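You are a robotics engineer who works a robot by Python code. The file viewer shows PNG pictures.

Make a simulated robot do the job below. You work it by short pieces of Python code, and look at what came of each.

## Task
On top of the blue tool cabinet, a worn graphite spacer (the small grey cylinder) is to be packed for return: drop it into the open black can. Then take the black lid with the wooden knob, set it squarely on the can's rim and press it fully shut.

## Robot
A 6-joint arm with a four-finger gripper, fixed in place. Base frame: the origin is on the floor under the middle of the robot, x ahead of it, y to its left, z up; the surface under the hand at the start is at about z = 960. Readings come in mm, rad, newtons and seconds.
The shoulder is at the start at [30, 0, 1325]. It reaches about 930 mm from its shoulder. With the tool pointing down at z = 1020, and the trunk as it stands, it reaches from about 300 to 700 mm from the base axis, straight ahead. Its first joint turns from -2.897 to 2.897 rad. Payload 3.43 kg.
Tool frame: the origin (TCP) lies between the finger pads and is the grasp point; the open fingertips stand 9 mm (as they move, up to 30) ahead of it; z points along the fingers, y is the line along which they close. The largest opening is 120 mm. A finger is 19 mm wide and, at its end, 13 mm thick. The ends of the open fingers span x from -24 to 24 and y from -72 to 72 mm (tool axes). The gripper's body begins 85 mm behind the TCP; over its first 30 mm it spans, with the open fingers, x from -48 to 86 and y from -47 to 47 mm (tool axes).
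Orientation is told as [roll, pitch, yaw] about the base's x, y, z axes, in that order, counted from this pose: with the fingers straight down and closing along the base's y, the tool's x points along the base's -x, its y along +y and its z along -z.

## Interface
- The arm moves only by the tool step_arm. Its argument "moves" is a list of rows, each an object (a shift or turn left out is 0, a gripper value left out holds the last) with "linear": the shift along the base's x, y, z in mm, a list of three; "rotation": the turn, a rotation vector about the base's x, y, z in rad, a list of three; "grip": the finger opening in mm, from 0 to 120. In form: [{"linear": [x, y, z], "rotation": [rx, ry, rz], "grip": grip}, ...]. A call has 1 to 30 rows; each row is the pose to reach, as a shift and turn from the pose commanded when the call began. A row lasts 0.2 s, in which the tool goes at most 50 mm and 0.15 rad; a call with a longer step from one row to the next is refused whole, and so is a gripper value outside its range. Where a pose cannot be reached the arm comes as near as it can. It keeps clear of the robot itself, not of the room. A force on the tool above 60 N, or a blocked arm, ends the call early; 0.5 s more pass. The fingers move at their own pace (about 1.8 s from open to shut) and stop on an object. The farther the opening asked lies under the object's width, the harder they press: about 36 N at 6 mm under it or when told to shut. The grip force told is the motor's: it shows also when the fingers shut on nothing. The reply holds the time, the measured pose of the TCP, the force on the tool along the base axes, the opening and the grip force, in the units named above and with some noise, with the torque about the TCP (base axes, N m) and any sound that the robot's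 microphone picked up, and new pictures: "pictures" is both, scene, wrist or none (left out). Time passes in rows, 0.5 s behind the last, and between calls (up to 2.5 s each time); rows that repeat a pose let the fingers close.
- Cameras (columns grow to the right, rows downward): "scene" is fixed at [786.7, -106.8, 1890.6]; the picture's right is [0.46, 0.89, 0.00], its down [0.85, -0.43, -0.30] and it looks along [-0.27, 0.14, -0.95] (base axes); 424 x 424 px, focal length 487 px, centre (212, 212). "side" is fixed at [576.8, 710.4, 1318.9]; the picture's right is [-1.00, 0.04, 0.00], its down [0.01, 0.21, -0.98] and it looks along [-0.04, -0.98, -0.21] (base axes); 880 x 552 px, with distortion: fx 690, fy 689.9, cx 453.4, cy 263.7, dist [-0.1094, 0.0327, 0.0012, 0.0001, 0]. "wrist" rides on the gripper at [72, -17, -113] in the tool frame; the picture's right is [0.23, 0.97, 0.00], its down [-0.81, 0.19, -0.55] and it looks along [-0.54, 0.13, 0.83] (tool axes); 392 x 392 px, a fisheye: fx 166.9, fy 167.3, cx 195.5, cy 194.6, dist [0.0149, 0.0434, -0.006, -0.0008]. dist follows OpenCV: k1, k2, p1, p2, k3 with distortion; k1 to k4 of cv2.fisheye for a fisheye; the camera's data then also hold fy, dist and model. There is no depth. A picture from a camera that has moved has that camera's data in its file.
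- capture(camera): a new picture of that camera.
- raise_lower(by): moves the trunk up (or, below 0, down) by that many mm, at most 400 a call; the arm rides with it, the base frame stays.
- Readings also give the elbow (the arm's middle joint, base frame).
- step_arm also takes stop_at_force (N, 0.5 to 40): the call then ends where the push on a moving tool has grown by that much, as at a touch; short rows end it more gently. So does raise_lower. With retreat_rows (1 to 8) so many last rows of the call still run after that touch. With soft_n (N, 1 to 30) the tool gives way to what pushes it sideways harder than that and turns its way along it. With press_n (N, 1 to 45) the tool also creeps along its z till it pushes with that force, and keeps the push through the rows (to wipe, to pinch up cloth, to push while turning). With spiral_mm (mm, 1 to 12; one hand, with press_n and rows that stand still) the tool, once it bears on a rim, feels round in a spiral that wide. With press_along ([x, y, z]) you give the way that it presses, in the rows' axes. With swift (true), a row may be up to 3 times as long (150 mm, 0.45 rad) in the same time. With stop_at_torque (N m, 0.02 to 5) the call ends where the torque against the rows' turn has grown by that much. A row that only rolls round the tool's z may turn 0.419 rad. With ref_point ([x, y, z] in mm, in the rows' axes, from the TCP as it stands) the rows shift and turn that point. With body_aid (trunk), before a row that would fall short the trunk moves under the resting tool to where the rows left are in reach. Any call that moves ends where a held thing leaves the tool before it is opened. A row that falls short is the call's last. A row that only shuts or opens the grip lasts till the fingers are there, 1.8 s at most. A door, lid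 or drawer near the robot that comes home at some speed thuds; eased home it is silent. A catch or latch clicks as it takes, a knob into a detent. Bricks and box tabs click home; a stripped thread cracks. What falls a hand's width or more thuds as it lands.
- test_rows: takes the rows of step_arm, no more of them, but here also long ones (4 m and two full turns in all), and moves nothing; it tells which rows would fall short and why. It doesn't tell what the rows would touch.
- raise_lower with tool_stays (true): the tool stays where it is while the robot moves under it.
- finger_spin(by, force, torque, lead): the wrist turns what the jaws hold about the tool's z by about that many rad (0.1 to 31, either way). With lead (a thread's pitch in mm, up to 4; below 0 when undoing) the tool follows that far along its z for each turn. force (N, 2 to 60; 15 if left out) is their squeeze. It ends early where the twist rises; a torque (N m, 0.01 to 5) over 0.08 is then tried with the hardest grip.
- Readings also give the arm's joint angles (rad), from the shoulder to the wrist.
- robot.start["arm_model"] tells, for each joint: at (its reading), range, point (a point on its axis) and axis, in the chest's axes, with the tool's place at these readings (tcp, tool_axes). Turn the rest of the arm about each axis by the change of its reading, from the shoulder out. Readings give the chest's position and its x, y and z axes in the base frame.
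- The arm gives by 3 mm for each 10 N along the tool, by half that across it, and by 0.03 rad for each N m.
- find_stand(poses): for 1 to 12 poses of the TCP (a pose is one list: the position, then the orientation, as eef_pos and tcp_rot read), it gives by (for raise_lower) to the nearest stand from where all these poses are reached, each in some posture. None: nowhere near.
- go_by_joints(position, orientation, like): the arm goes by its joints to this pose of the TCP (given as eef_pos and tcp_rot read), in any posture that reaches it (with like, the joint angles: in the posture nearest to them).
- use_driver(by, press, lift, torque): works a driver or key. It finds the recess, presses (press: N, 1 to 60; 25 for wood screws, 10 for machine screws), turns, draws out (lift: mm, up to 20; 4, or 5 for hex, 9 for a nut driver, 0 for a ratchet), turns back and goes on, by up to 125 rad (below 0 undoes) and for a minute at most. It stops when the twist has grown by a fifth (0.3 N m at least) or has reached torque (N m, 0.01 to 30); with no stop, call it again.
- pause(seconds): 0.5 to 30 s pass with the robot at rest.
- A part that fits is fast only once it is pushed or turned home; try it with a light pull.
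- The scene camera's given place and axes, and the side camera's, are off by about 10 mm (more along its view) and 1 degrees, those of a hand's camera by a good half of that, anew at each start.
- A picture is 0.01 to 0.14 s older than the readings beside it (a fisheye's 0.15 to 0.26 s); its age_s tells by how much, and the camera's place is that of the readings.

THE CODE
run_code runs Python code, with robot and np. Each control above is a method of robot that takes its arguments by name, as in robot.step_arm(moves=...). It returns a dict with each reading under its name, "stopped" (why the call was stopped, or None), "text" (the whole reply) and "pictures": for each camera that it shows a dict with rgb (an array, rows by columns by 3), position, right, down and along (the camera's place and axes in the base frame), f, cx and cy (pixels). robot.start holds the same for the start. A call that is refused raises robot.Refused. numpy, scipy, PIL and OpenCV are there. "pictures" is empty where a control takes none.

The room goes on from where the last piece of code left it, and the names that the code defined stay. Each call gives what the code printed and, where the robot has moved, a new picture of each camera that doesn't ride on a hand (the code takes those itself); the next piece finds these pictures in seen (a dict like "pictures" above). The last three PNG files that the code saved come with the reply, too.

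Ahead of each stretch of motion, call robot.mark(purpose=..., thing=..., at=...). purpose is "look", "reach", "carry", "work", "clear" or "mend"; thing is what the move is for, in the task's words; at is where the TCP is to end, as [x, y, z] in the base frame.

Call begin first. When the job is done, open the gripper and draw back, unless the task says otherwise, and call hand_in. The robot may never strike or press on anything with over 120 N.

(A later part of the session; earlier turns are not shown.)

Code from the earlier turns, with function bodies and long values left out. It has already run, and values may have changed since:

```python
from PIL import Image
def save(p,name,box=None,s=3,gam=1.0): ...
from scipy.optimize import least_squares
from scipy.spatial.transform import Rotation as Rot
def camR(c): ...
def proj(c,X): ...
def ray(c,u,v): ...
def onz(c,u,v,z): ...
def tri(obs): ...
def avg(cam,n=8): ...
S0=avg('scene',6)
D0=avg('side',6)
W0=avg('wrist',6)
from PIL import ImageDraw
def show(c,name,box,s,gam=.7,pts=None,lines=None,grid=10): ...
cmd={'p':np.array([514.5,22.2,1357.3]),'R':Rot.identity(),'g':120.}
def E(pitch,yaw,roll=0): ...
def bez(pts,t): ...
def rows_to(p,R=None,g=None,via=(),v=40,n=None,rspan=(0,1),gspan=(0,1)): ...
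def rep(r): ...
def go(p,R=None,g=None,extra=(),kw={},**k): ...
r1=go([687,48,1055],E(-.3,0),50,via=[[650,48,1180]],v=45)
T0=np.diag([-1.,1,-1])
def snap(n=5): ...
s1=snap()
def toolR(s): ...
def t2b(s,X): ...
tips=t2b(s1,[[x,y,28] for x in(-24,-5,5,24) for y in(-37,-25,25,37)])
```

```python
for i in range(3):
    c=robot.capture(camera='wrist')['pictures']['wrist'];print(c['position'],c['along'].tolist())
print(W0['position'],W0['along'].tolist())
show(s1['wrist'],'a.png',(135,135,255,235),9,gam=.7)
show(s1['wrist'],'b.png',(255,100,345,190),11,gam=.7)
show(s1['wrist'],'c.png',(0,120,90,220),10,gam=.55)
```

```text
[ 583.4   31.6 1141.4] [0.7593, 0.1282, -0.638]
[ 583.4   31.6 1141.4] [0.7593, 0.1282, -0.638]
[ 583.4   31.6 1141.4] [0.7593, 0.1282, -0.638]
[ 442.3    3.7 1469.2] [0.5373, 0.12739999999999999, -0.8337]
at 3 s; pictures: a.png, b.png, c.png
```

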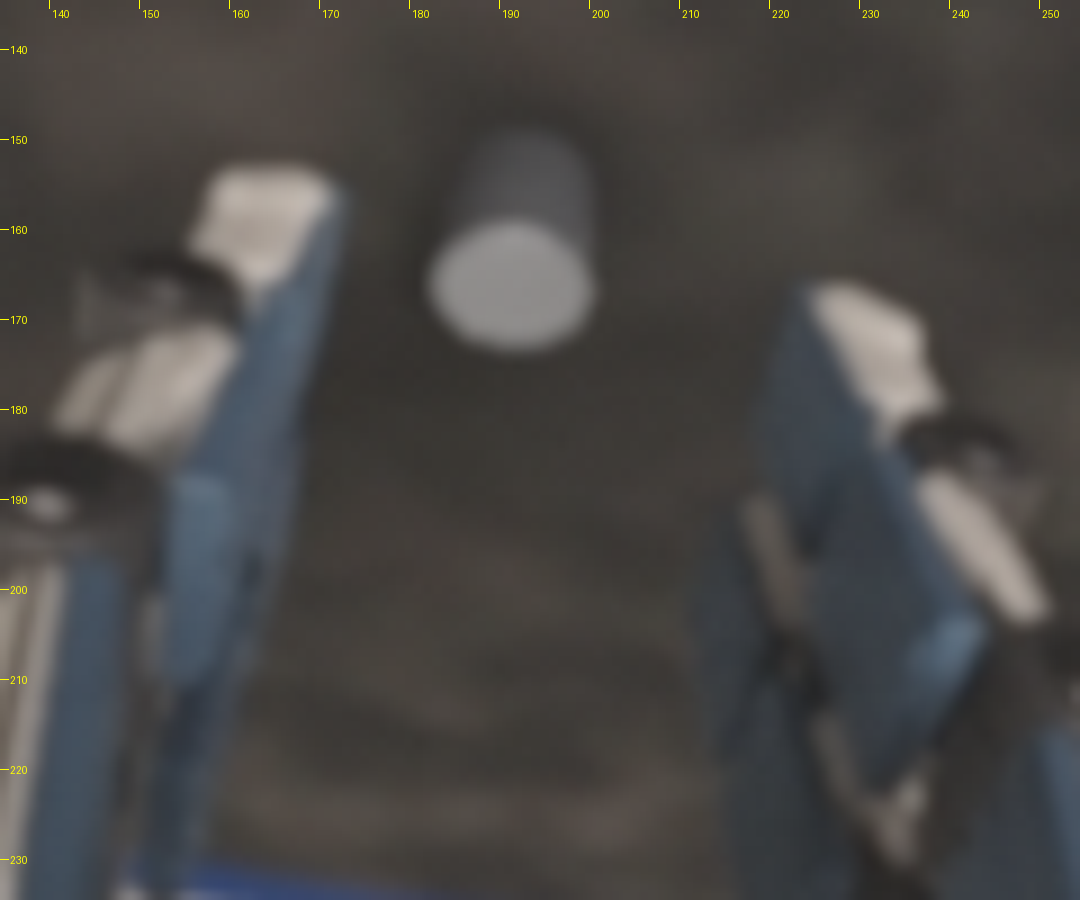

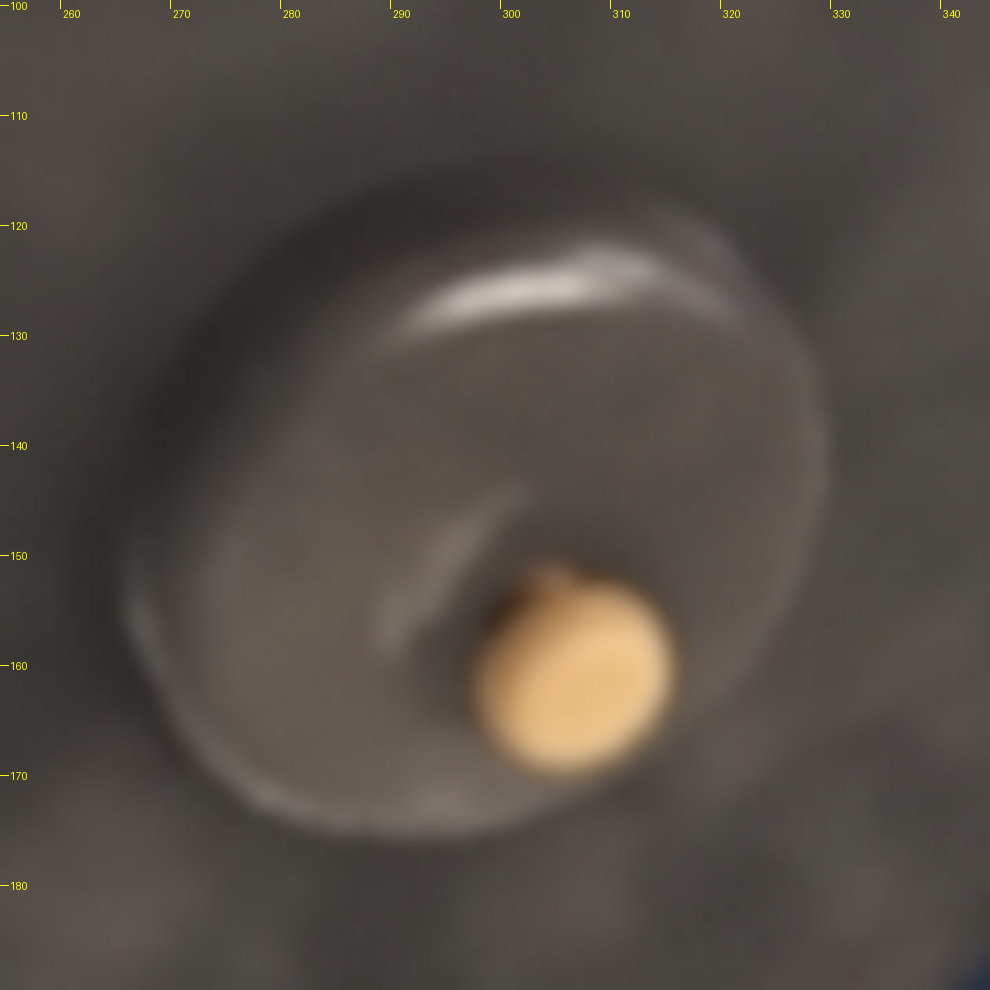

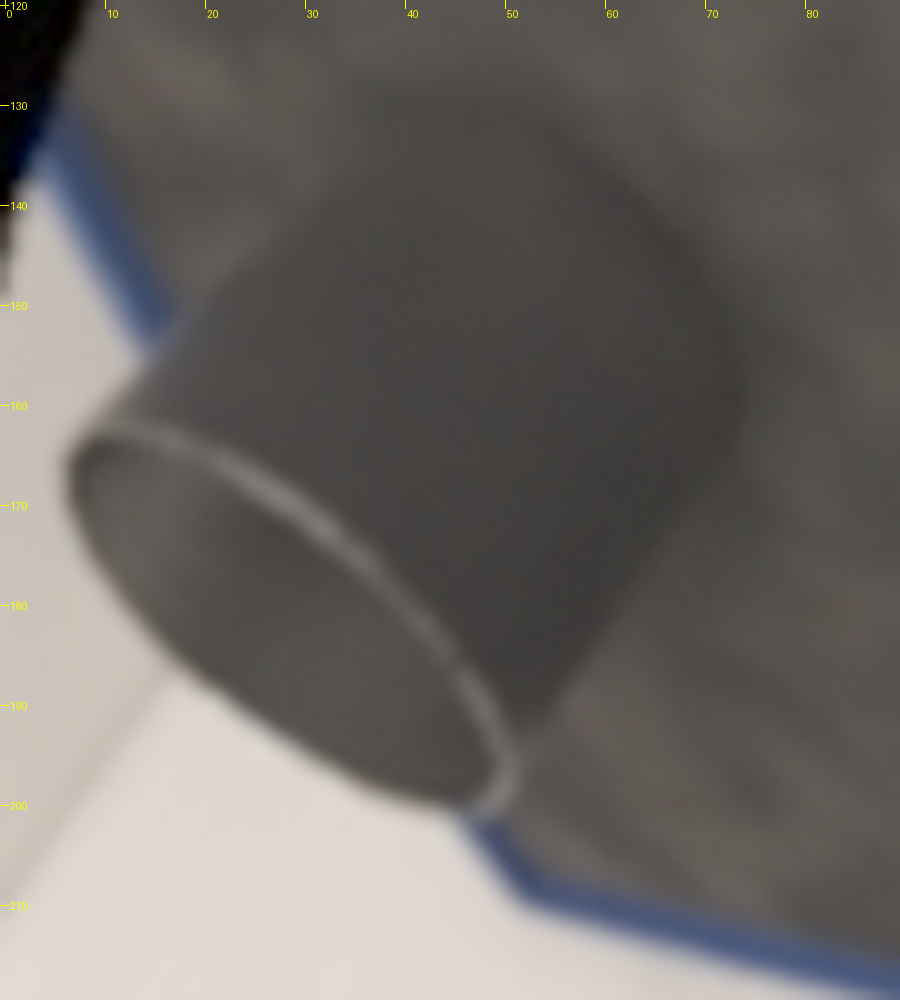

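```python
def mosaic(items,name,half=14,s=12,gam=.7,cols=3):
    ims=[]
    for c,u,v in items:
        show(c,'_t.jpg',(int(u-half),int(v-half),int(u+half),int(v+half)),s,gam,pts=[(u,v)],grid=5); ims.append(Image.open('_t.jpg').copy())
    w=ims[0].width; M=Image.new('RGB',(w*cols,w*(-(-len(ims)//cols))))
    for i,im in enumerate(ims): M.paste(im,((i%cols)*w,(i//cols)*w))
    M.save(name)
mosaic([(S0,51,284),(S0,356,138),(D0,467,341),(D0,177,345),(W0,90,109),(W0,287,152),(W0,241,240),(s1['wrist'],52,210),(s1['wrist'],273,248)],'a.png')
mosaic([(W0,125,175),(W0,258,202),(S0,162,128),(S0,258,85)],'b.png',half=28,s=9,cols=2)
```

```text
at 3 s; pictures: a.png, b.png
```

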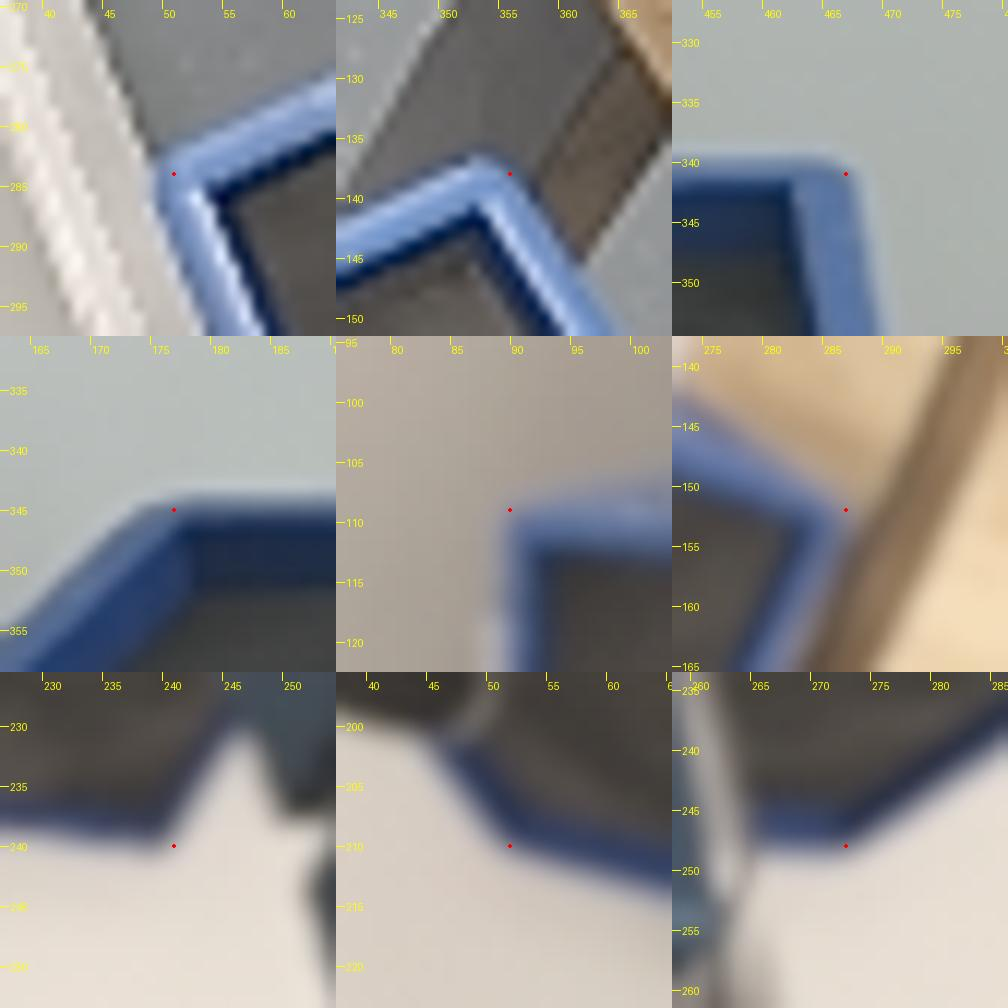

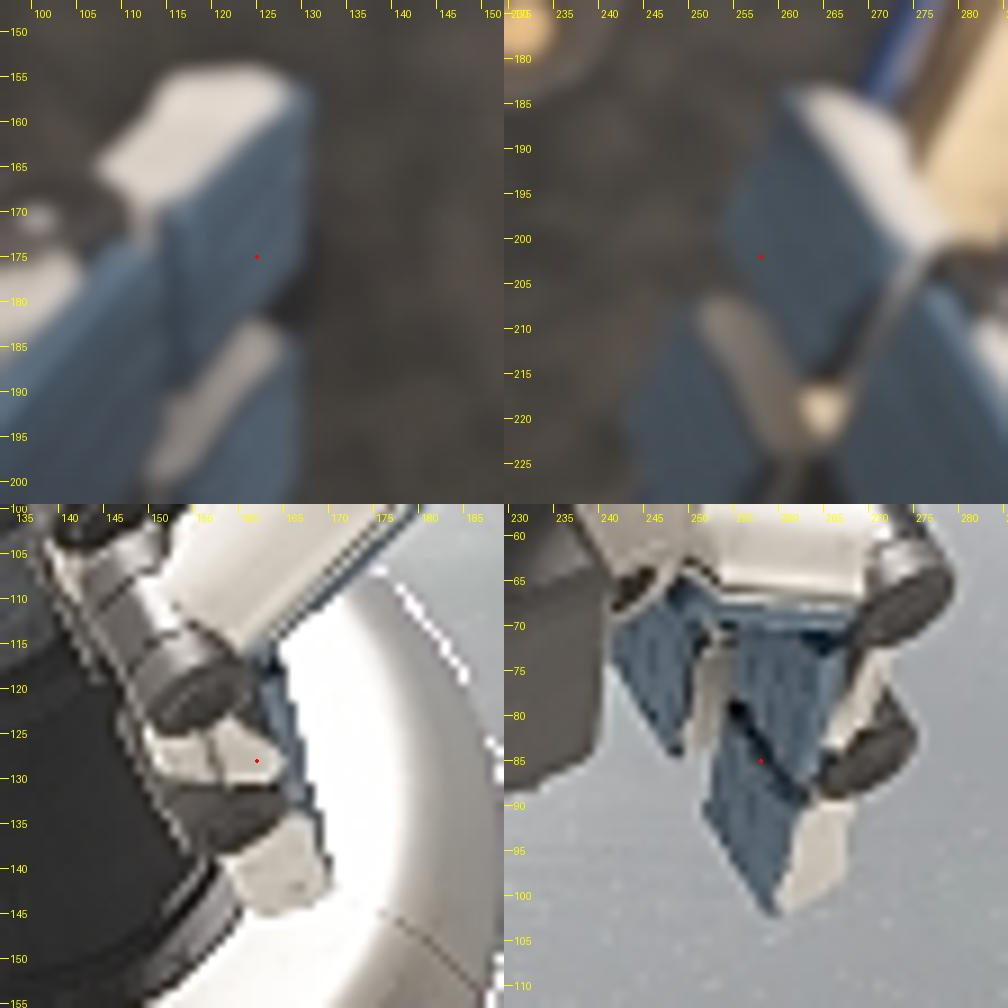

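```python
s0={'scene':S0,'side':D0,'wrist':W0,'p':np.array(robot.start['eef_pos']),'rpy':np.array(robot.start['tcp_rot']),'w':119.5}
SN={0:s0,1:s1}
Rwc=camR(W0)@T0   # camera axes (rows) in tool frame
print(Rwc.round(4).tolist(), (camR(s1['wrist'])@toolR(s1)).round(4).tolist())
pw=np.array([72,-17,-113.])
def nompose(s):
    Ra=toolR(s);Rb=camR(s['wrist']).T@Rwc
    R=Rot.from_matrix([Ra,Rb]).mean().as_matrix()
    return (s['p']+s['wrist']['position']-R@pw)/2,R
PAR={}  # name: (init, prior sigma or None)
def addp(n,v,s=None): v=np.atleast_1d(np.array(v,float)); PAR[n]=(v,np.ones(len(v))*(1e3 if s is None else np.array(s,float)))
addp('scene',np.zeros(6),[7,7,14,.012,.012,.012]);addp('side',np.zeros(6),[7,14,7,.012,.012,.012]);addp('wrist',np.zeros(6),[4,4,6,.007,.007,.007])
for i in SN: addp('t%d'%i,np.zeros(6),[.6]*3+[.002]*3)
addp('sp',[711,46,985]);addp('kn',[648,177,997]);addp('cab',[519,-308,970,0,430,700]);addp('can',[744,-187,1043,43]);addp('zt',[960],5);addp('rs',[11.5],1)
addp('L0',[9],1.5);addp('L1',[28],3);addp('xo',[23.5],.5)
def pose(P,i):
    s=SN[i]
    if 'nom' not in s: s['nom']=nompose(s)
    p,R=s['nom'];d=P['t%d'%i]; return p+d[:3],Rot.from_rotvec(d[3:]).as_matrix()@R
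def cam(P,n,i=0):
    c=dict(SN[i][n]);d=P[n];dR=Rot.from_rotvec(d[3:]).as_matrix()
    if n=='wrist':
        p,R=pose(P,i);c['position']=p+R@(pw+d[:3]);A=Rwc@dR.T@R.T
    else: c['position']=c['position']+d[:3];A=camR(c)@dR.T
    c['right'],c['down'],c['along']=A;return c
def corner(P,a,b):
    x,y,z,t,dx,dy=P['cab'];return np.array([x+a*dx*np.cos(t)-b*dy*np.sin(t),y+a*dx*np.sin(t)+b*dy*np.cos(t),z])
def tip(i,xs,y):
    def f(P):
        p,R=pose(P,i);x={-2:-P['xo'][0],-1:-4.2,1:4.2,2:P['xo'][0]}[xs];return p+R@np.array([x,y,P['L%d'%i][0]])
    return f
OB=[]
def ob(n,i,f,uv,s=.5,name=''): OB.append((n,i,f,np.array(uv,float),s,name))
for n,i,uv in[('scene',0,(269.8,286.5)),('side',0,(299.6,442)),('wrist',0,(187.7,182.7)),('wrist',1,(191.3,166.4))]: ob(n,i,lambda P:P['sp'],uv,.3,'sp')
for n,i,uv in[('scene',0,(315.4,223.8)),('side',0,(346.4,496.9)),('wrist',0,(231.2,176.5)),('wrist',1,(306.6,160.9))]: ob(n,i,lambda P:P['kn'],uv,.3,'kn')
for n,i,a,b,uv in[('scene',0,0,0,(51.8,284.3)),('side',0,0,0,(464.5,340.5)),('wrist',0,0,0,(91.3,110.5)),('scene',0,0,1,(353.8,138.3)),('wrist',0,0,1,(285.5,152.7)),('side',0,1,0,(176.5,344.7)),('wrist',1,1,0,(52.2,209.5)),('wrist',0,1,1,(240,239.3)),('wrist',1,1,1,(273,248))]:
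    ob(n,i,lambda P,a=a,b=b:corner(P,a,b),uv,.6,'c%d%d'%(a,b))
for n,i,xs,y,uv in[('side',0,-2,-62,(461.3,82.3)),('side',0,-1,-62,(480.3,82.3)),('side',0,1,-62,(487.7,82.3)),('side',0,2,-62,(506.5,82.3)),
 ('side',0,-2,64,(467.7,76)),('side',0,-1,64,(492,76)),('side',0,1,64,(499.5,75.8)),('side',0,2,64,(523.2,75.6)),
 ('wrist',0,2,-60,(131,156)),('wrist',0,1,-60,(130,177.5)),('wrist',0,-1,-60,(129.5,184.5)),('wrist',0,2,60,(260.5,183.5)),('wrist',0,1,60,(253,201)),('wrist',0,-1,60,(250,207.5)),('wrist',0,-2,60,(243,220.5)),
 ('scene',0,-2,60,(259.3,102.5)),('scene',0,-1,60,(251.5,91)),('scene',0,1,60,(248.7,85)),('scene',0,-2,-60,(170.5,142)),
 ('wrist',1,2,-25,(173.5,155)),('wrist',1,2,25,(223,166)),('wrist',1,1,25,(217.5,184)),('wrist',1,-1,25,(215.5,190)),('wrist',1,-2,25,(211,204)),
 ('scene',1,-2,25,(287,277.7)),('scene',1,-2,-25,(262,291)),
 ('side',1,-2,33,(284.3,412.5)),('side',1,-1,33,(305,417.5)),('side',1,1,33,(312,419.5)),('side',1,2,33,(333,425))]:
    ob(n,i,tip(i,xs,y),uv,1.2,'tip%d,%d'%(xs,y))
ang=np.linspace(0,2*np.pi,181)
def circ(c,r,R=None):
    X=np.c_[r*np.cos(ang),r*np.sin(ang),0*ang]
    return np.array(c)+(X if R is None else X@R.T)
def cdist(L,pts):
    a=L[:-1];d=L[1:]-a;e=pts[:,None]-a[None];t=np.clip((e*d).sum(2)/(d*d).sum(1),0,1)
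    v=e-t[...,None]*d;n=np.linalg.norm(v,axis=2);j=n.argmin(1);k=np.arange(len(pts))
    return n[k,j]*np.sign(d[j,0]*v[k,j,1]-d[j,1]*v[k,j,0])
CB=[]
def zp(pts,box,s): return np.array(pts,float)/s+np.array(box[:2])-.5
rim=lambda P:circ(P['can'][:3],P['can'][3])
CB.append(('scene',0,rim,zp([(445,173),(370,185),(285,222),(215,288),(150,400),(137,490),(160,645),(200,700),(300,785),(440,810),(560,785),(690,675),(748,490),(720,375),(620,225),(540,187)],(120,325),12),.5,'rim'))
CB.append(('side',0,rim,zp([(177,265),(195,293),(260,320),(420,335),(550,325),(615,316),(720,285),(775,258),(800,220),(750,180),(660,155),(540,149),(375,167),(250,205)],(255,300),10),.6,'rim'))
CB.append(('wrist',1,rim,zp([(110,428),(175,442),(280,493),(360,557),(430,625),(490,715),(508,770),(490,808),(400,798),(300,750),(200,690),(120,600),(70,500),(72,455)],(0,120),10),.7,'rim'))
CB.append(('side',0,lambda P:circ([*P['can'][:2],P['zt'][0]],P['can'][3]+.5),zp([(260,868),(350,890),(460,897),(600,882),(720,850)],(255,300),10),.8,'canbot'))
CB.append(('side',0,lambda P:circ([*P['sp'][:2],P['zt'][0]],P['rs'][0]),zp([(170,347),(220,338),(250,318)],(280,425),8),.6,'spbot'))
CB.append(('side',0,lambda P:circ(P['sp'],P['rs'][0]),zp([(75,150),(150,183),(246,132),(175,98)],(280,425),8),.6,'sptop'))
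CB.append(('wrist',1,lambda P:circ([*P['sp'][:2],P['zt'][0]],P['rs'][0]),zp([(525,128),(570,145),(485,145)],(135,135),9),.8,'spbot'))
EX=[];SOL={}
def solve(verbose=True):
    global SOL
    names=list(PAR);ix=np.cumsum([0]+[len(PAR[n][0]) for n in names])
    x0=np.concatenate([PAR[n][0] for n in names]);sg=np.concatenate([PAR[n][1] for n in names])
    xi=np.concatenate([SOL.get(n,PAR[n][0]) for n in names])
    un=lambda x:{n:x[ix[k]:ix[k+1]] for k,n in enumerate(names)}
    def res(x,pr=False):
        P=un(x);C={};o=[(x-x0)/sg]
        def g(n,i):
            k=(n,i if n=='wrist' else 0)
            if k not in C:C[k]=cam(P,*k)
            return C[k]
        for n,i,f,uv,s,name in OB:
            e=proj(g(n,i),f(P))[0]-uv;o.append(e/s)
            if pr and np.abs(e/s).max()>1.2:print(n,i,name,e)
        for n,i,f,pts,s,name in CB:
            e=cdist(proj(g(n,i),f(P)),pts);o.append(e/s)
            if pr:print(n,i,name,'mean %.2f rms %.2f'%(e.mean(),np.sqrt((e**2).mean())))
        for f in EX:o.append(np.atleast_1d(f(P)))
        return np.concatenate(o)
    r=least_squares(res,xi,x_scale=np.minimum(sg,3),loss='soft_l1',f_scale=2,max_nfev=40)
    SOL=un(r.x);sd=un(np.sqrt(np.diag(np.linalg.inv(r.jac.T@r.jac))))
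    if verbose:
        res(r.x,True)
        for n in names: print(n,SOL[n].round(3).tolist(),'+-',sd[n].round(2)[:3].tolist())
    return SOL
P=solve()
```

```text
[[0.2306, 0.9731, -0.0002], [-0.8113, 0.1921, -0.5522], [-0.5373, 0.1275, 0.8337]] [[0.2305, 0.9731, -0.0011], [-0.8096, 0.1911, -0.5549], [-0.5398, 0.1288, 0.8319]]
wrist 0 sp [0.41 0.15]
scene 0 rim mean 0.12 rms 0.27
side 0 rim mean -0.18 rms 0.26
wrist 1 rim mean -0.18 rms 0.34
side 0 canbot mean -0.13 rms 0.32
side 0 spbot mean 0.18 rms 0.21
side 0 sptop mean 0.06 rms 0.27
wrist 1 spbot mean -0.32 rms 0.56
scene [1.407, 0.848, -7.991, -0.006, -0.003, 0.007] +- [3.29, 2.9, 3.02]
side [-2.712, -5.278, -0.185, 0.006, -0.007, 0.005] +- [2.33, 2.47, 2.11]
wrist [11.142, -0.979, -8.335, -0.007, -0.005, 0.004] +- [0.63, 0.65, 1.43]
t0 [0.172, 0.106, -0.147, 0.001, -0.0, 0.001] +- [0.55, 0.57, 0.58]
t1 [-0.162, -0.103, 0.174, 0.0, -0.0, -0.001] +- [0.56, 0.57, 0.58]
sp [712.995, 46.535, 983.059] +- [0.88, 0.77, 1.6]
kn [648.85, 177.476, 997.328] +- [0.84, 1.0, 1.58]
cab [522.807, -315.698, 966.863, 0.002, 449.173, 666.335] +- [1.56, 2.13, 1.94]
can [747.393, -193.274, 1037.492, 41.987] +- [1.26, 1.32, 1.54]
zt [959.258] +- [1.68]
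rs [11.221] +- [0.35]
L0 [8.578] +- [1.26]
L1 [29.815] +- [1.5]
xo [23.935] +- [0.31]
at 3 s; pictures: none, as the robot has not moved
```

```python
print(pose(P,1)[0])
robot.mark(purpose='reach',thing='graphite spacer',at=[706.5,46.2,999])
r2=go([706.5,46.2,999],v=18,extra=[{'grip':17.5},{'grip':17.5}])
def snapr(r,n=5):
    s=snap(n);s.update(p=np.array(r['eef_pos']),rpy=np.array(r['tcp_rot']),w=r['width']);return s
s2=snapr(r2)
show(s2['side'],'a.png',(250,400,360,510),8)
show(s2['wrist'],'b.png',(135,125,255,245),8)
```

```text
[ 686.29   48.45 1054.68]
{'stopped': None, 'clock': 5.3, 'eef_pos': [706.4, 45.9, 998.2], 'tcp_rot': [0.004, -0.299, -0.004], 'force': [0.2, -0.1, 0.3], 'wrist_torque': [-0.02, 0.01, -0.01], 'width': 17.5, 'grasp_force': 0.1, 'joint angles': [-0.075, 1.169, 0.0, 1.147, -0.04, 0.529, 0.108], 'chest position': [-0.5, 0.2, 1325.3]} {'mean force': [-0.73, 0.08, 0.24], "joints allow a turn about the tool's z of": [2.793, -3.142]}
taken
at 5 s; pictures: scene, side, a.png, b.png
```

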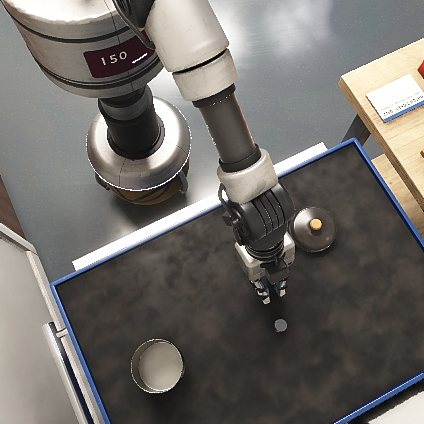

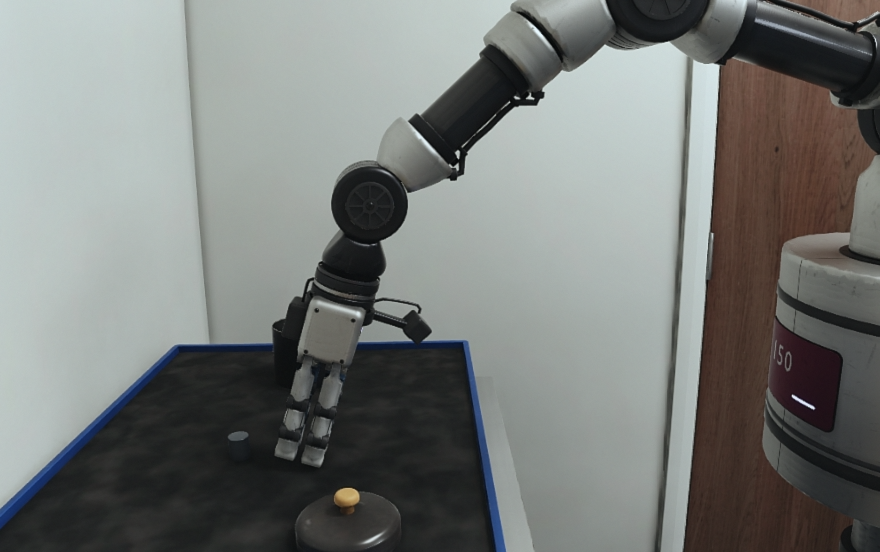

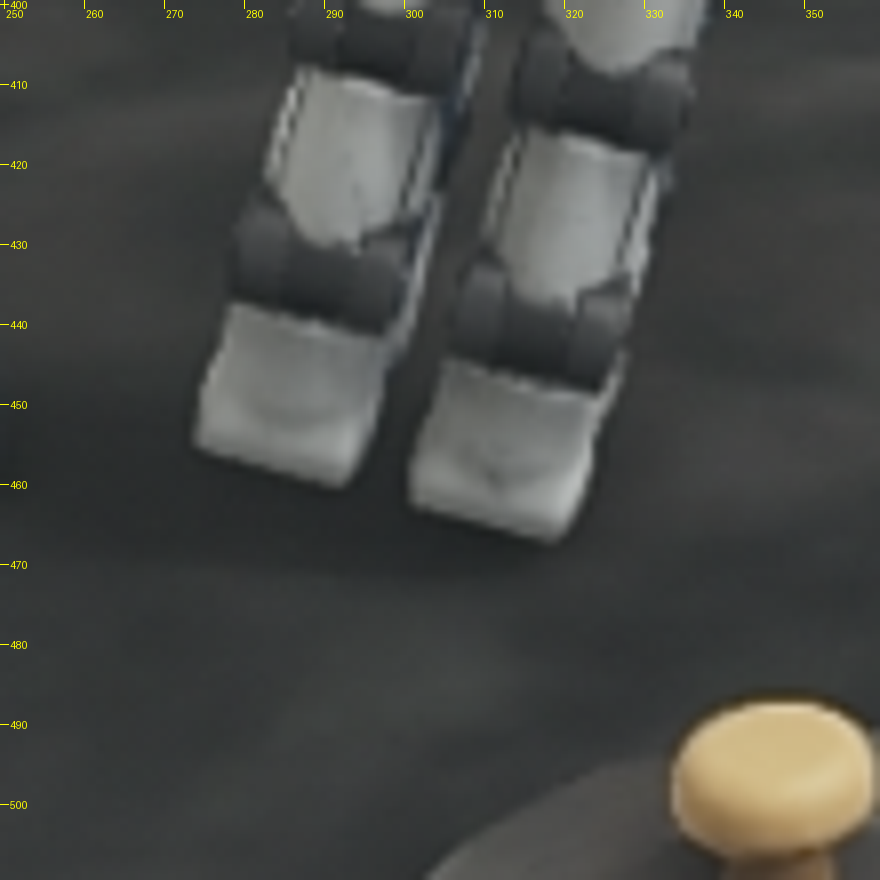

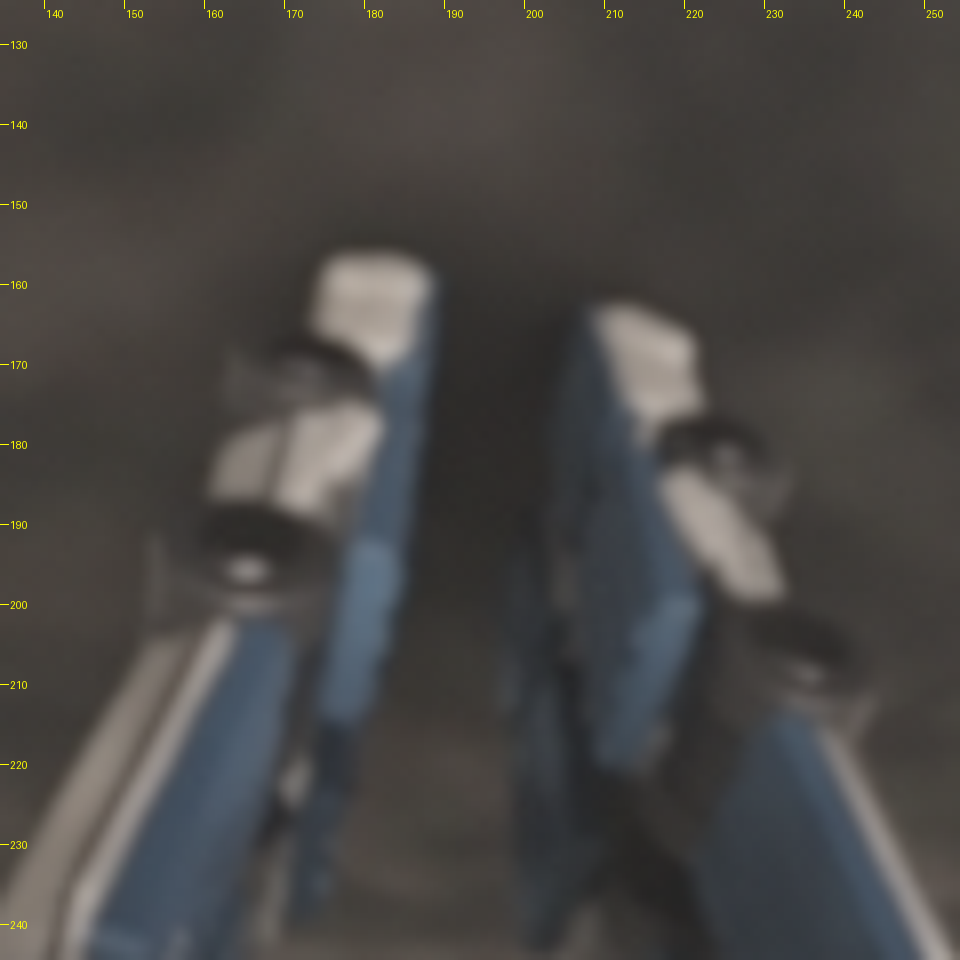

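```python
print(r2['text'])
show(s2['side'],'a.png',(210,400,340,490),8,gam=.55)
show(s2['scene'],'b.png',(240,265,310,345),12,gam=.6)
show(s2['wrist'],'c.png',(0,0,392,392),3,gam=.55,grid=20)
```

```text
clock: 5.3
eef_pos: [706.4, 45.9, 998.2]
tcp_rot: [0.004, -0.299, -0.004]
force: [0.2, -0.1, 0.3]
mean force: [-0.73, 0.08, 0.24]
wrist_torque: [-0.02, 0.01, -0.01]
width: 17.5
grasp_force: 0.1
joint angles: [-0.075, 1.169, 0.0, 1.147, -0.04, 0.529, 0.108]
elbow: [370.9, 26.3, 1428.3]
joints allow a turn about the tool's z of: [2.793, -3.142]
trunk travel left (down, up): [-236.0, 204.0]
chest position: [-0.5, 0.2, 1325.3]
chest axes: [[1.0, 0.0, 0.0], [0.0, 1.0, 0.0], [0.0, 0.0, 1.0]]
at 5 s; pictures: a.png, b.png, c.png
```

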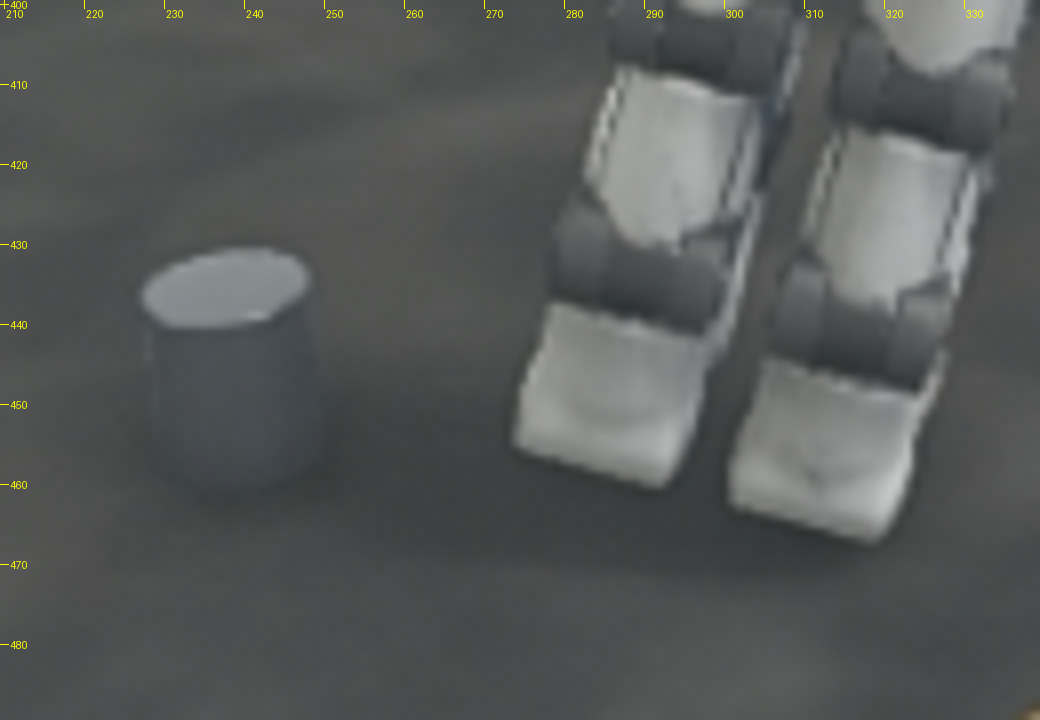

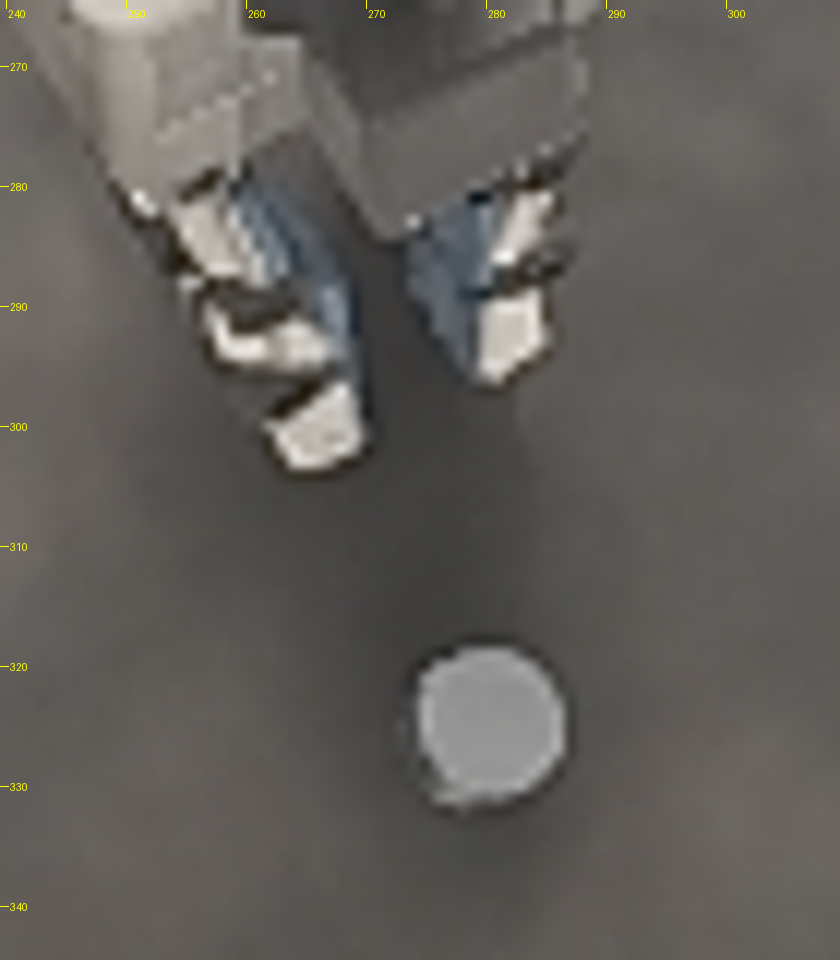

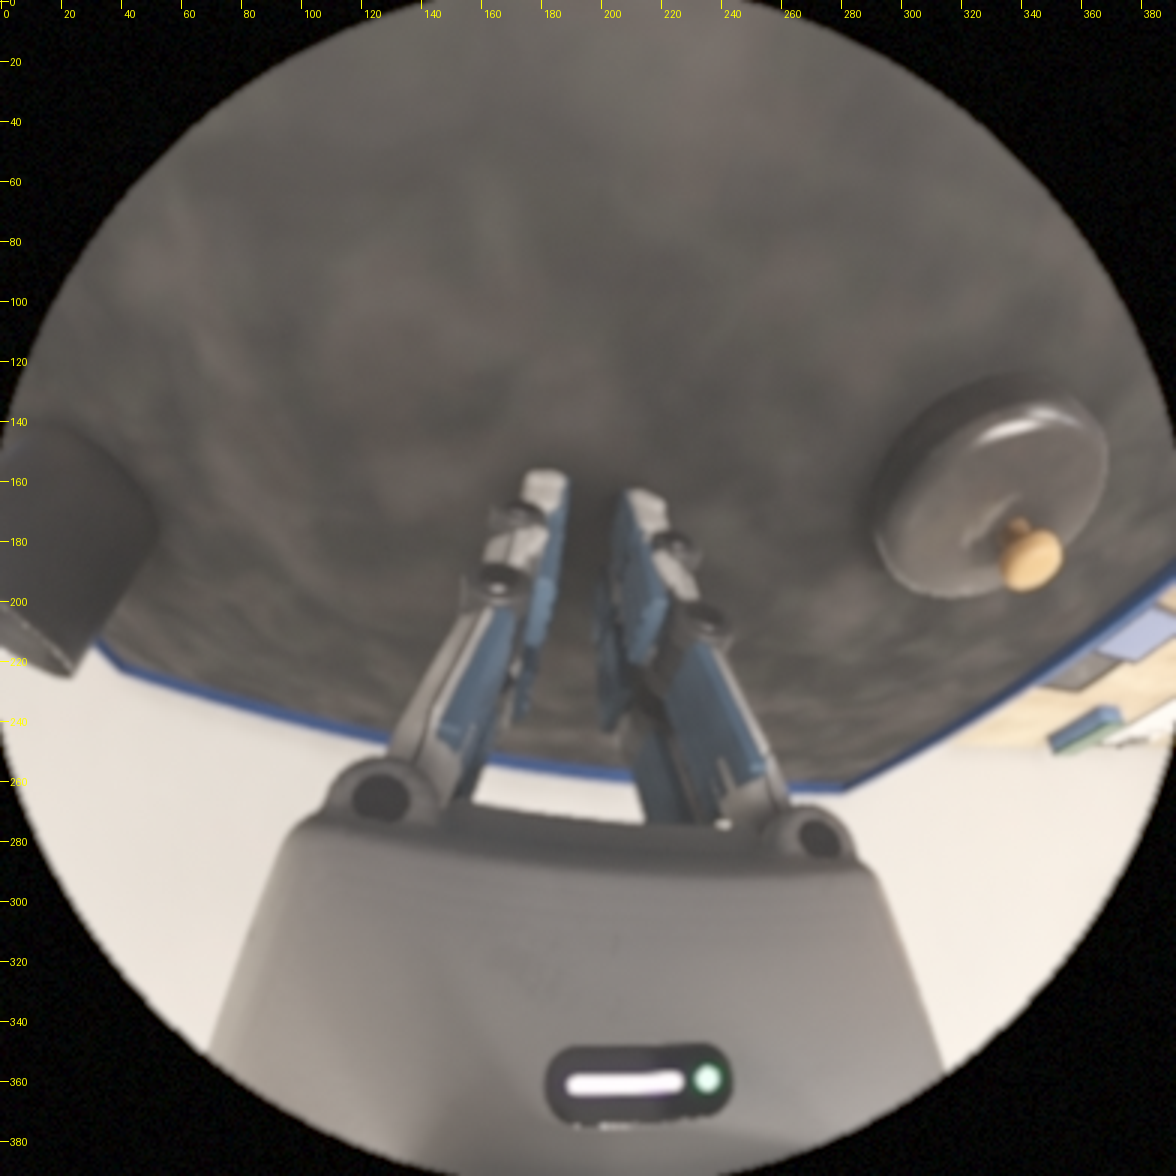

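```python
SN[2]=s2;addp('t2',np.zeros(6),[.6]*3+[.002]*3);addp('L2',[30],1.5);addp('sp2',[785,33,983])
ob('scene',2,lambda P:P['sp2'],zp([(491,723)],(240,265),12)[0],.3,'sp2');ob('side',2,lambda P:P['sp2'],zp([(226,288)],(210,400),8)[0],.3,'sp2')
EX.append(lambda P:(P['sp2'][2]-P['sp'][2])/.2)
ob('wrist',2,lambda P:P['kn'],zp([(1031,560)],(0,0),3)[0],.5,'kn')
ob('wrist',2,lambda P:corner(P,1,0),zp([(120,670)],(0,0),3)[0],.8,'c10');ob('wrist',2,lambda P:corner(P,1,1),zp([(845,792)],(0,0),3)[0],.8,'c11')
for n,i,xs,y,uv in[('wrist',2,2,-8.75,(189.7,158.5)),('wrist',2,2,8.75,(207,162.3)),('scene',2,-2,8.75,(278.7,296.5)),('scene',2,-2,-8.75,(270.3,301.3)),
 ('side',2,-2,17,(273.3,455.5)),('side',2,-1,17,(293,460.7)),('side',2,1,17,(300,462.7)),('side',2,2,17,(320,468))]: ob(n,i,tip(i,xs,y),uv,1.2,'tip%d,%d'%(xs,y))
P=solve()
th=.43;Rg=E(-th,0);M=Rg.as_matrix()@T0
pg=np.array([*P['sp2'][:2],0])-M@[13,0,21.5];pg[2]=P['zt'][0]+3-(M@[24,0,30])[2]
print(pg, M.T@(P['sp2']-pg))
print(robot.test_rows(moves=rows_to(pg,Rg,55,via=[cmd['p']+[0,-8,40],pg+[-25,0,45]]))['text'])
```

```text
wrist 0 sp [0.4  0.18]
wrist 2 kn [-0.63  0.08]
scene 0 rim mean 0.12 rms 0.27
side 0 rim mean -0.20 rms 0.28
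wrist 1 rim mean -0.19 rms 0.36
side 0 canbot mean -0.05 rms 0.28
side 0 spbot mean 0.12 rms 0.17
side 0 sptop mean 0.09 rms 0.26
wrist 1 spbot mean -0.34 rms 0.57
scene [1.15, 0.816, -8.365, -0.006, -0.003, 0.008] +- [3.23, 2.82, 2.78]
side [-3.11, -6.034, 0.435, 0.007, -0.008, 0.005] +- [2.25, 2.08, 1.97]
wrist [10.732, -0.949, -7.885, -0.007, -0.005, 0.003] +- [0.57, 0.61, 1.21]
t0 [0.225, 0.155, -0.128, 0.001, -0.0, 0.001] +- [0.55, 0.57, 0.58]
t1 [-0.397, 0.209, 0.582, 0.0, -0.0, -0.001] +- [0.48, 0.52, 0.54]
sp [712.923, 46.981, 983.543] +- [0.66, 0.67, 1.17]
kn [648.716, 177.767, 997.903] +- [0.69, 0.88, 1.17]
cab [523.118, -315.292, 966.799, 0.002, 448.559, 666.336] +- [1.46, 1.97, 1.56]
can [747.496, -192.632, 1037.613, 41.951] +- [1.08, 1.15, 1.19]
zt [959.618] +- [1.26]
rs [11.165] +- [0.34]
L0 [8.637] +- [1.1]
L1 [29.815] +- [1.22]
xo [23.904] +- [0.28]
t2 [0.171, -0.372, -0.401, -0.0, -0.0, -0.0] +- [0.49, 0.57, 0.55]
L2 [29.891] +- [1.14]
sp2 [782.108, 30.919, 983.571] +- [0.81, 0.88, 1.18]
[784.96  30.92 999.89] [ 9.4   0.   13.65]
every row is in reach
at 5 s; pictures: scene, side
```

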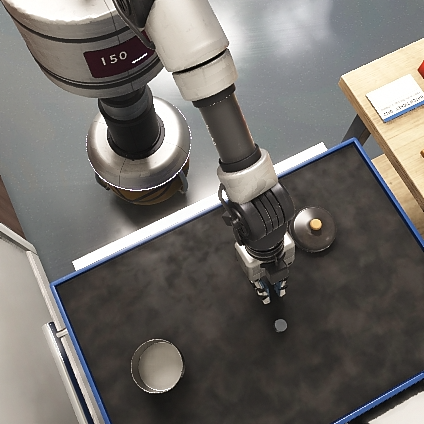

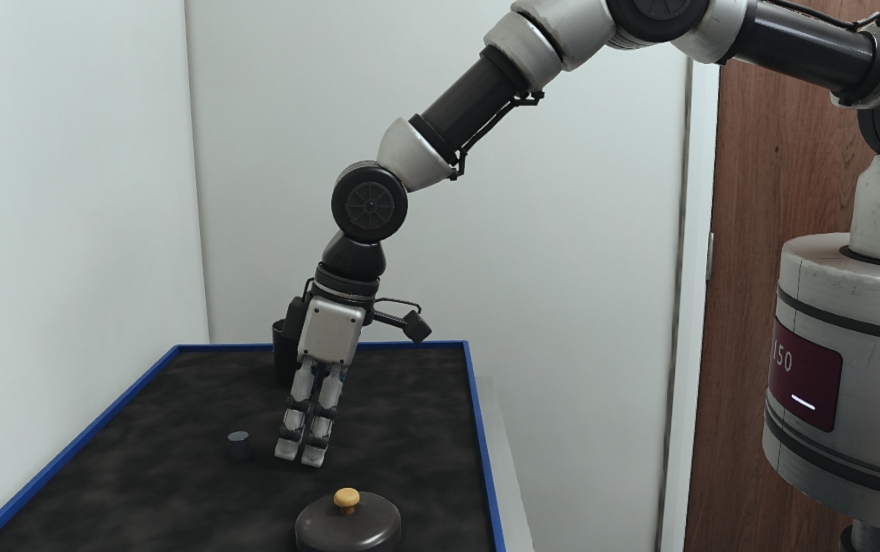

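```python
robot.mark(purpose='mend',thing='graphite spacer',at=pg.tolist())
r3=go(pg,Rg,50,via=[cmd['p']+[0,-14,45],pg+[-30,0,45]],n=9)
s3=snapr(r3,3)
show(s3['side'],'a.png',(180,400,310,490),8,gam=.55)
show(s3['wrist'],'b.png',(135,125,255,245),8)
```

```text
{'stopped': None, 'clock': 7.6, 'eef_pos': [784.8, 31.1, 1000.1], 'tcp_rot': [-0.001, -0.43, -0.003], 'force': [0.0, 0.1, -0.4], 'wrist_torque': [0.0, 0.03, 0.01], 'width': 49.6, 'grasp_force': 0.0, 'joint angles': [-0.045, 1.367, 0.0, 0.74, -0.035, 0.607, 0.072], 'chest position': [-0.4, 0.2, 1325.3]} {"joints allow a turn about the tool's z of": [2.967, -2.967]}
taken
at 8 s; pictures: scene, side, a.png, b.png
```

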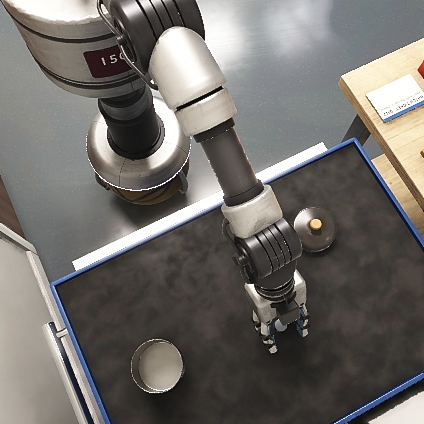

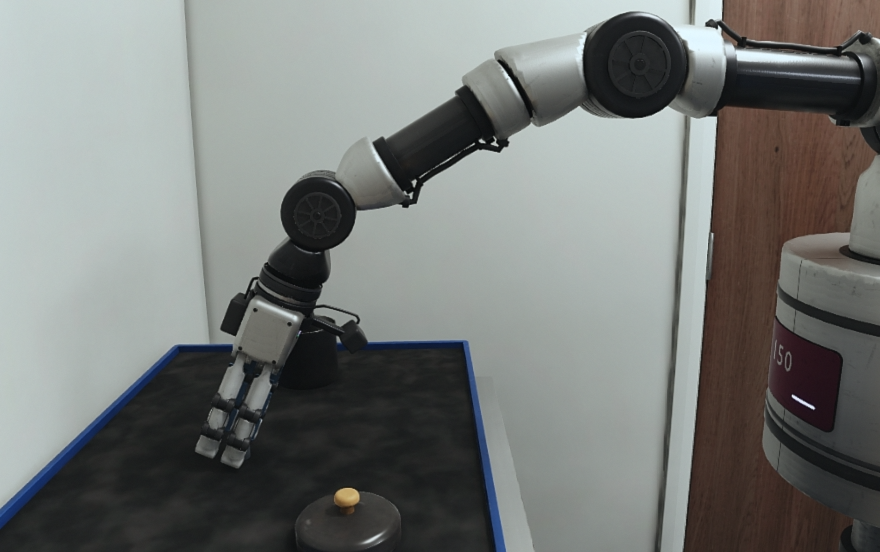

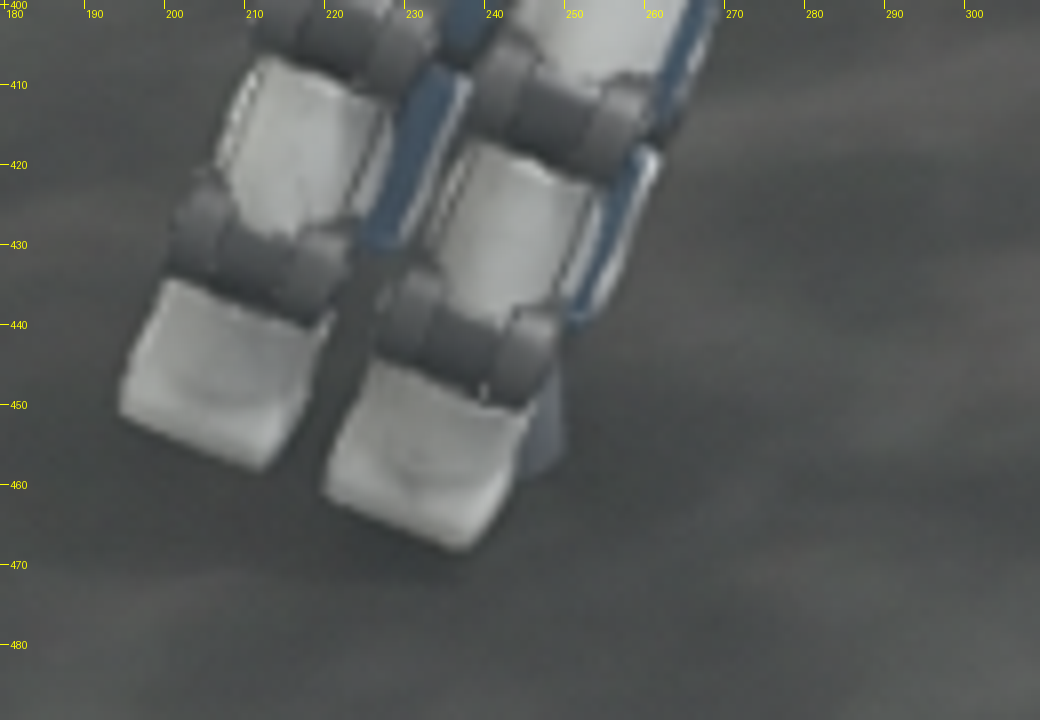

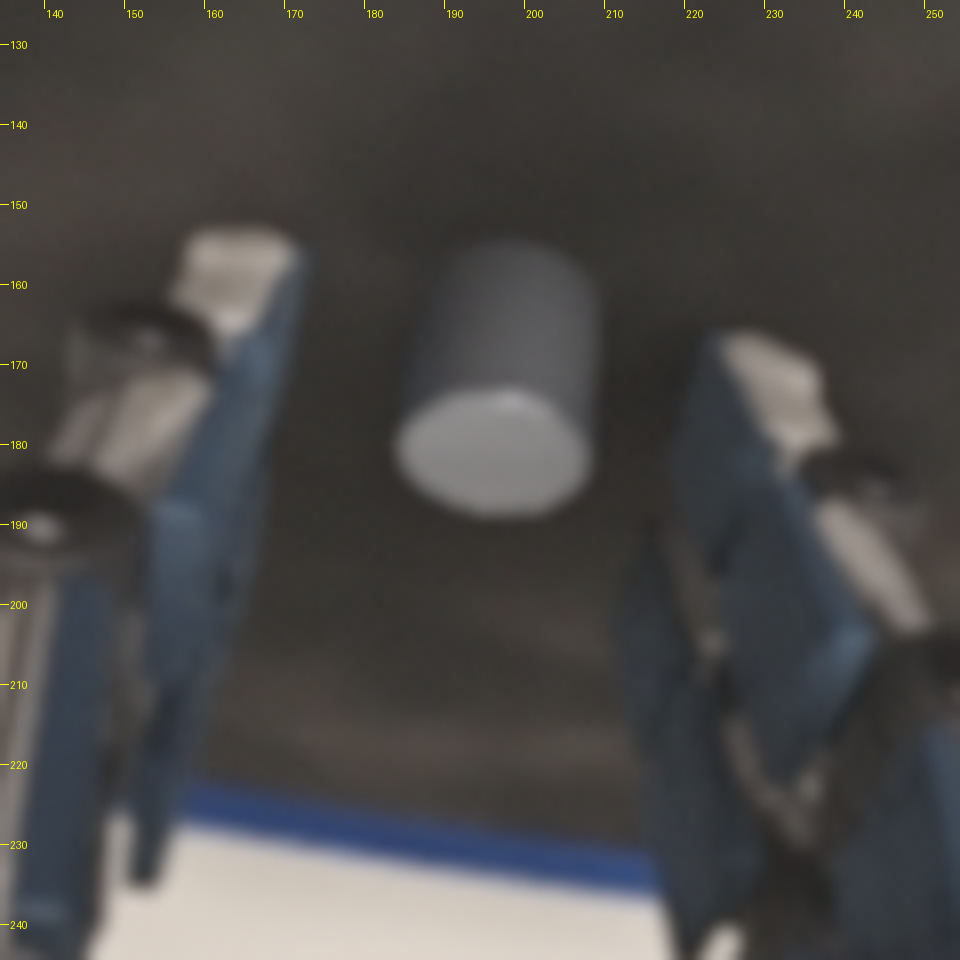

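```python
r4=robot.step_arm(moves=[{'grip':27},{'grip':22},{'grip':18}]);rep(r4)
s4=snapr(r4,3)
show(s4['side'],'a.png',(180,400,310,490),6,gam=.55)
show(s4['wrist'],'b.png',(135,125,255,245),7)
```

```text
{'stopped': None, 'clock': 9.2, 'eef_pos': [784.8, 31.1, 1000.0], 'tcp_rot': [0.0, -0.427, -0.001], 'force': [-0.4, 0.4, 0.1], 'wrist_torque': [0.01, -0.02, 0.01], 'width': 21.7, 'grasp_force': 17.5, 'joint angles': [-0.045, 1.368, 0.0, 0.738, -0.035, 0.607, 0.072], 'chest position': [-0.5, 0.2, 1325.3]} {'mean force': [-0.18, -0.14, 0.1], "joints allow a turn about the tool's z of": [2.967, -2.967]}
taken
at 9 s; pictures: scene, side, a.png, b.png
```

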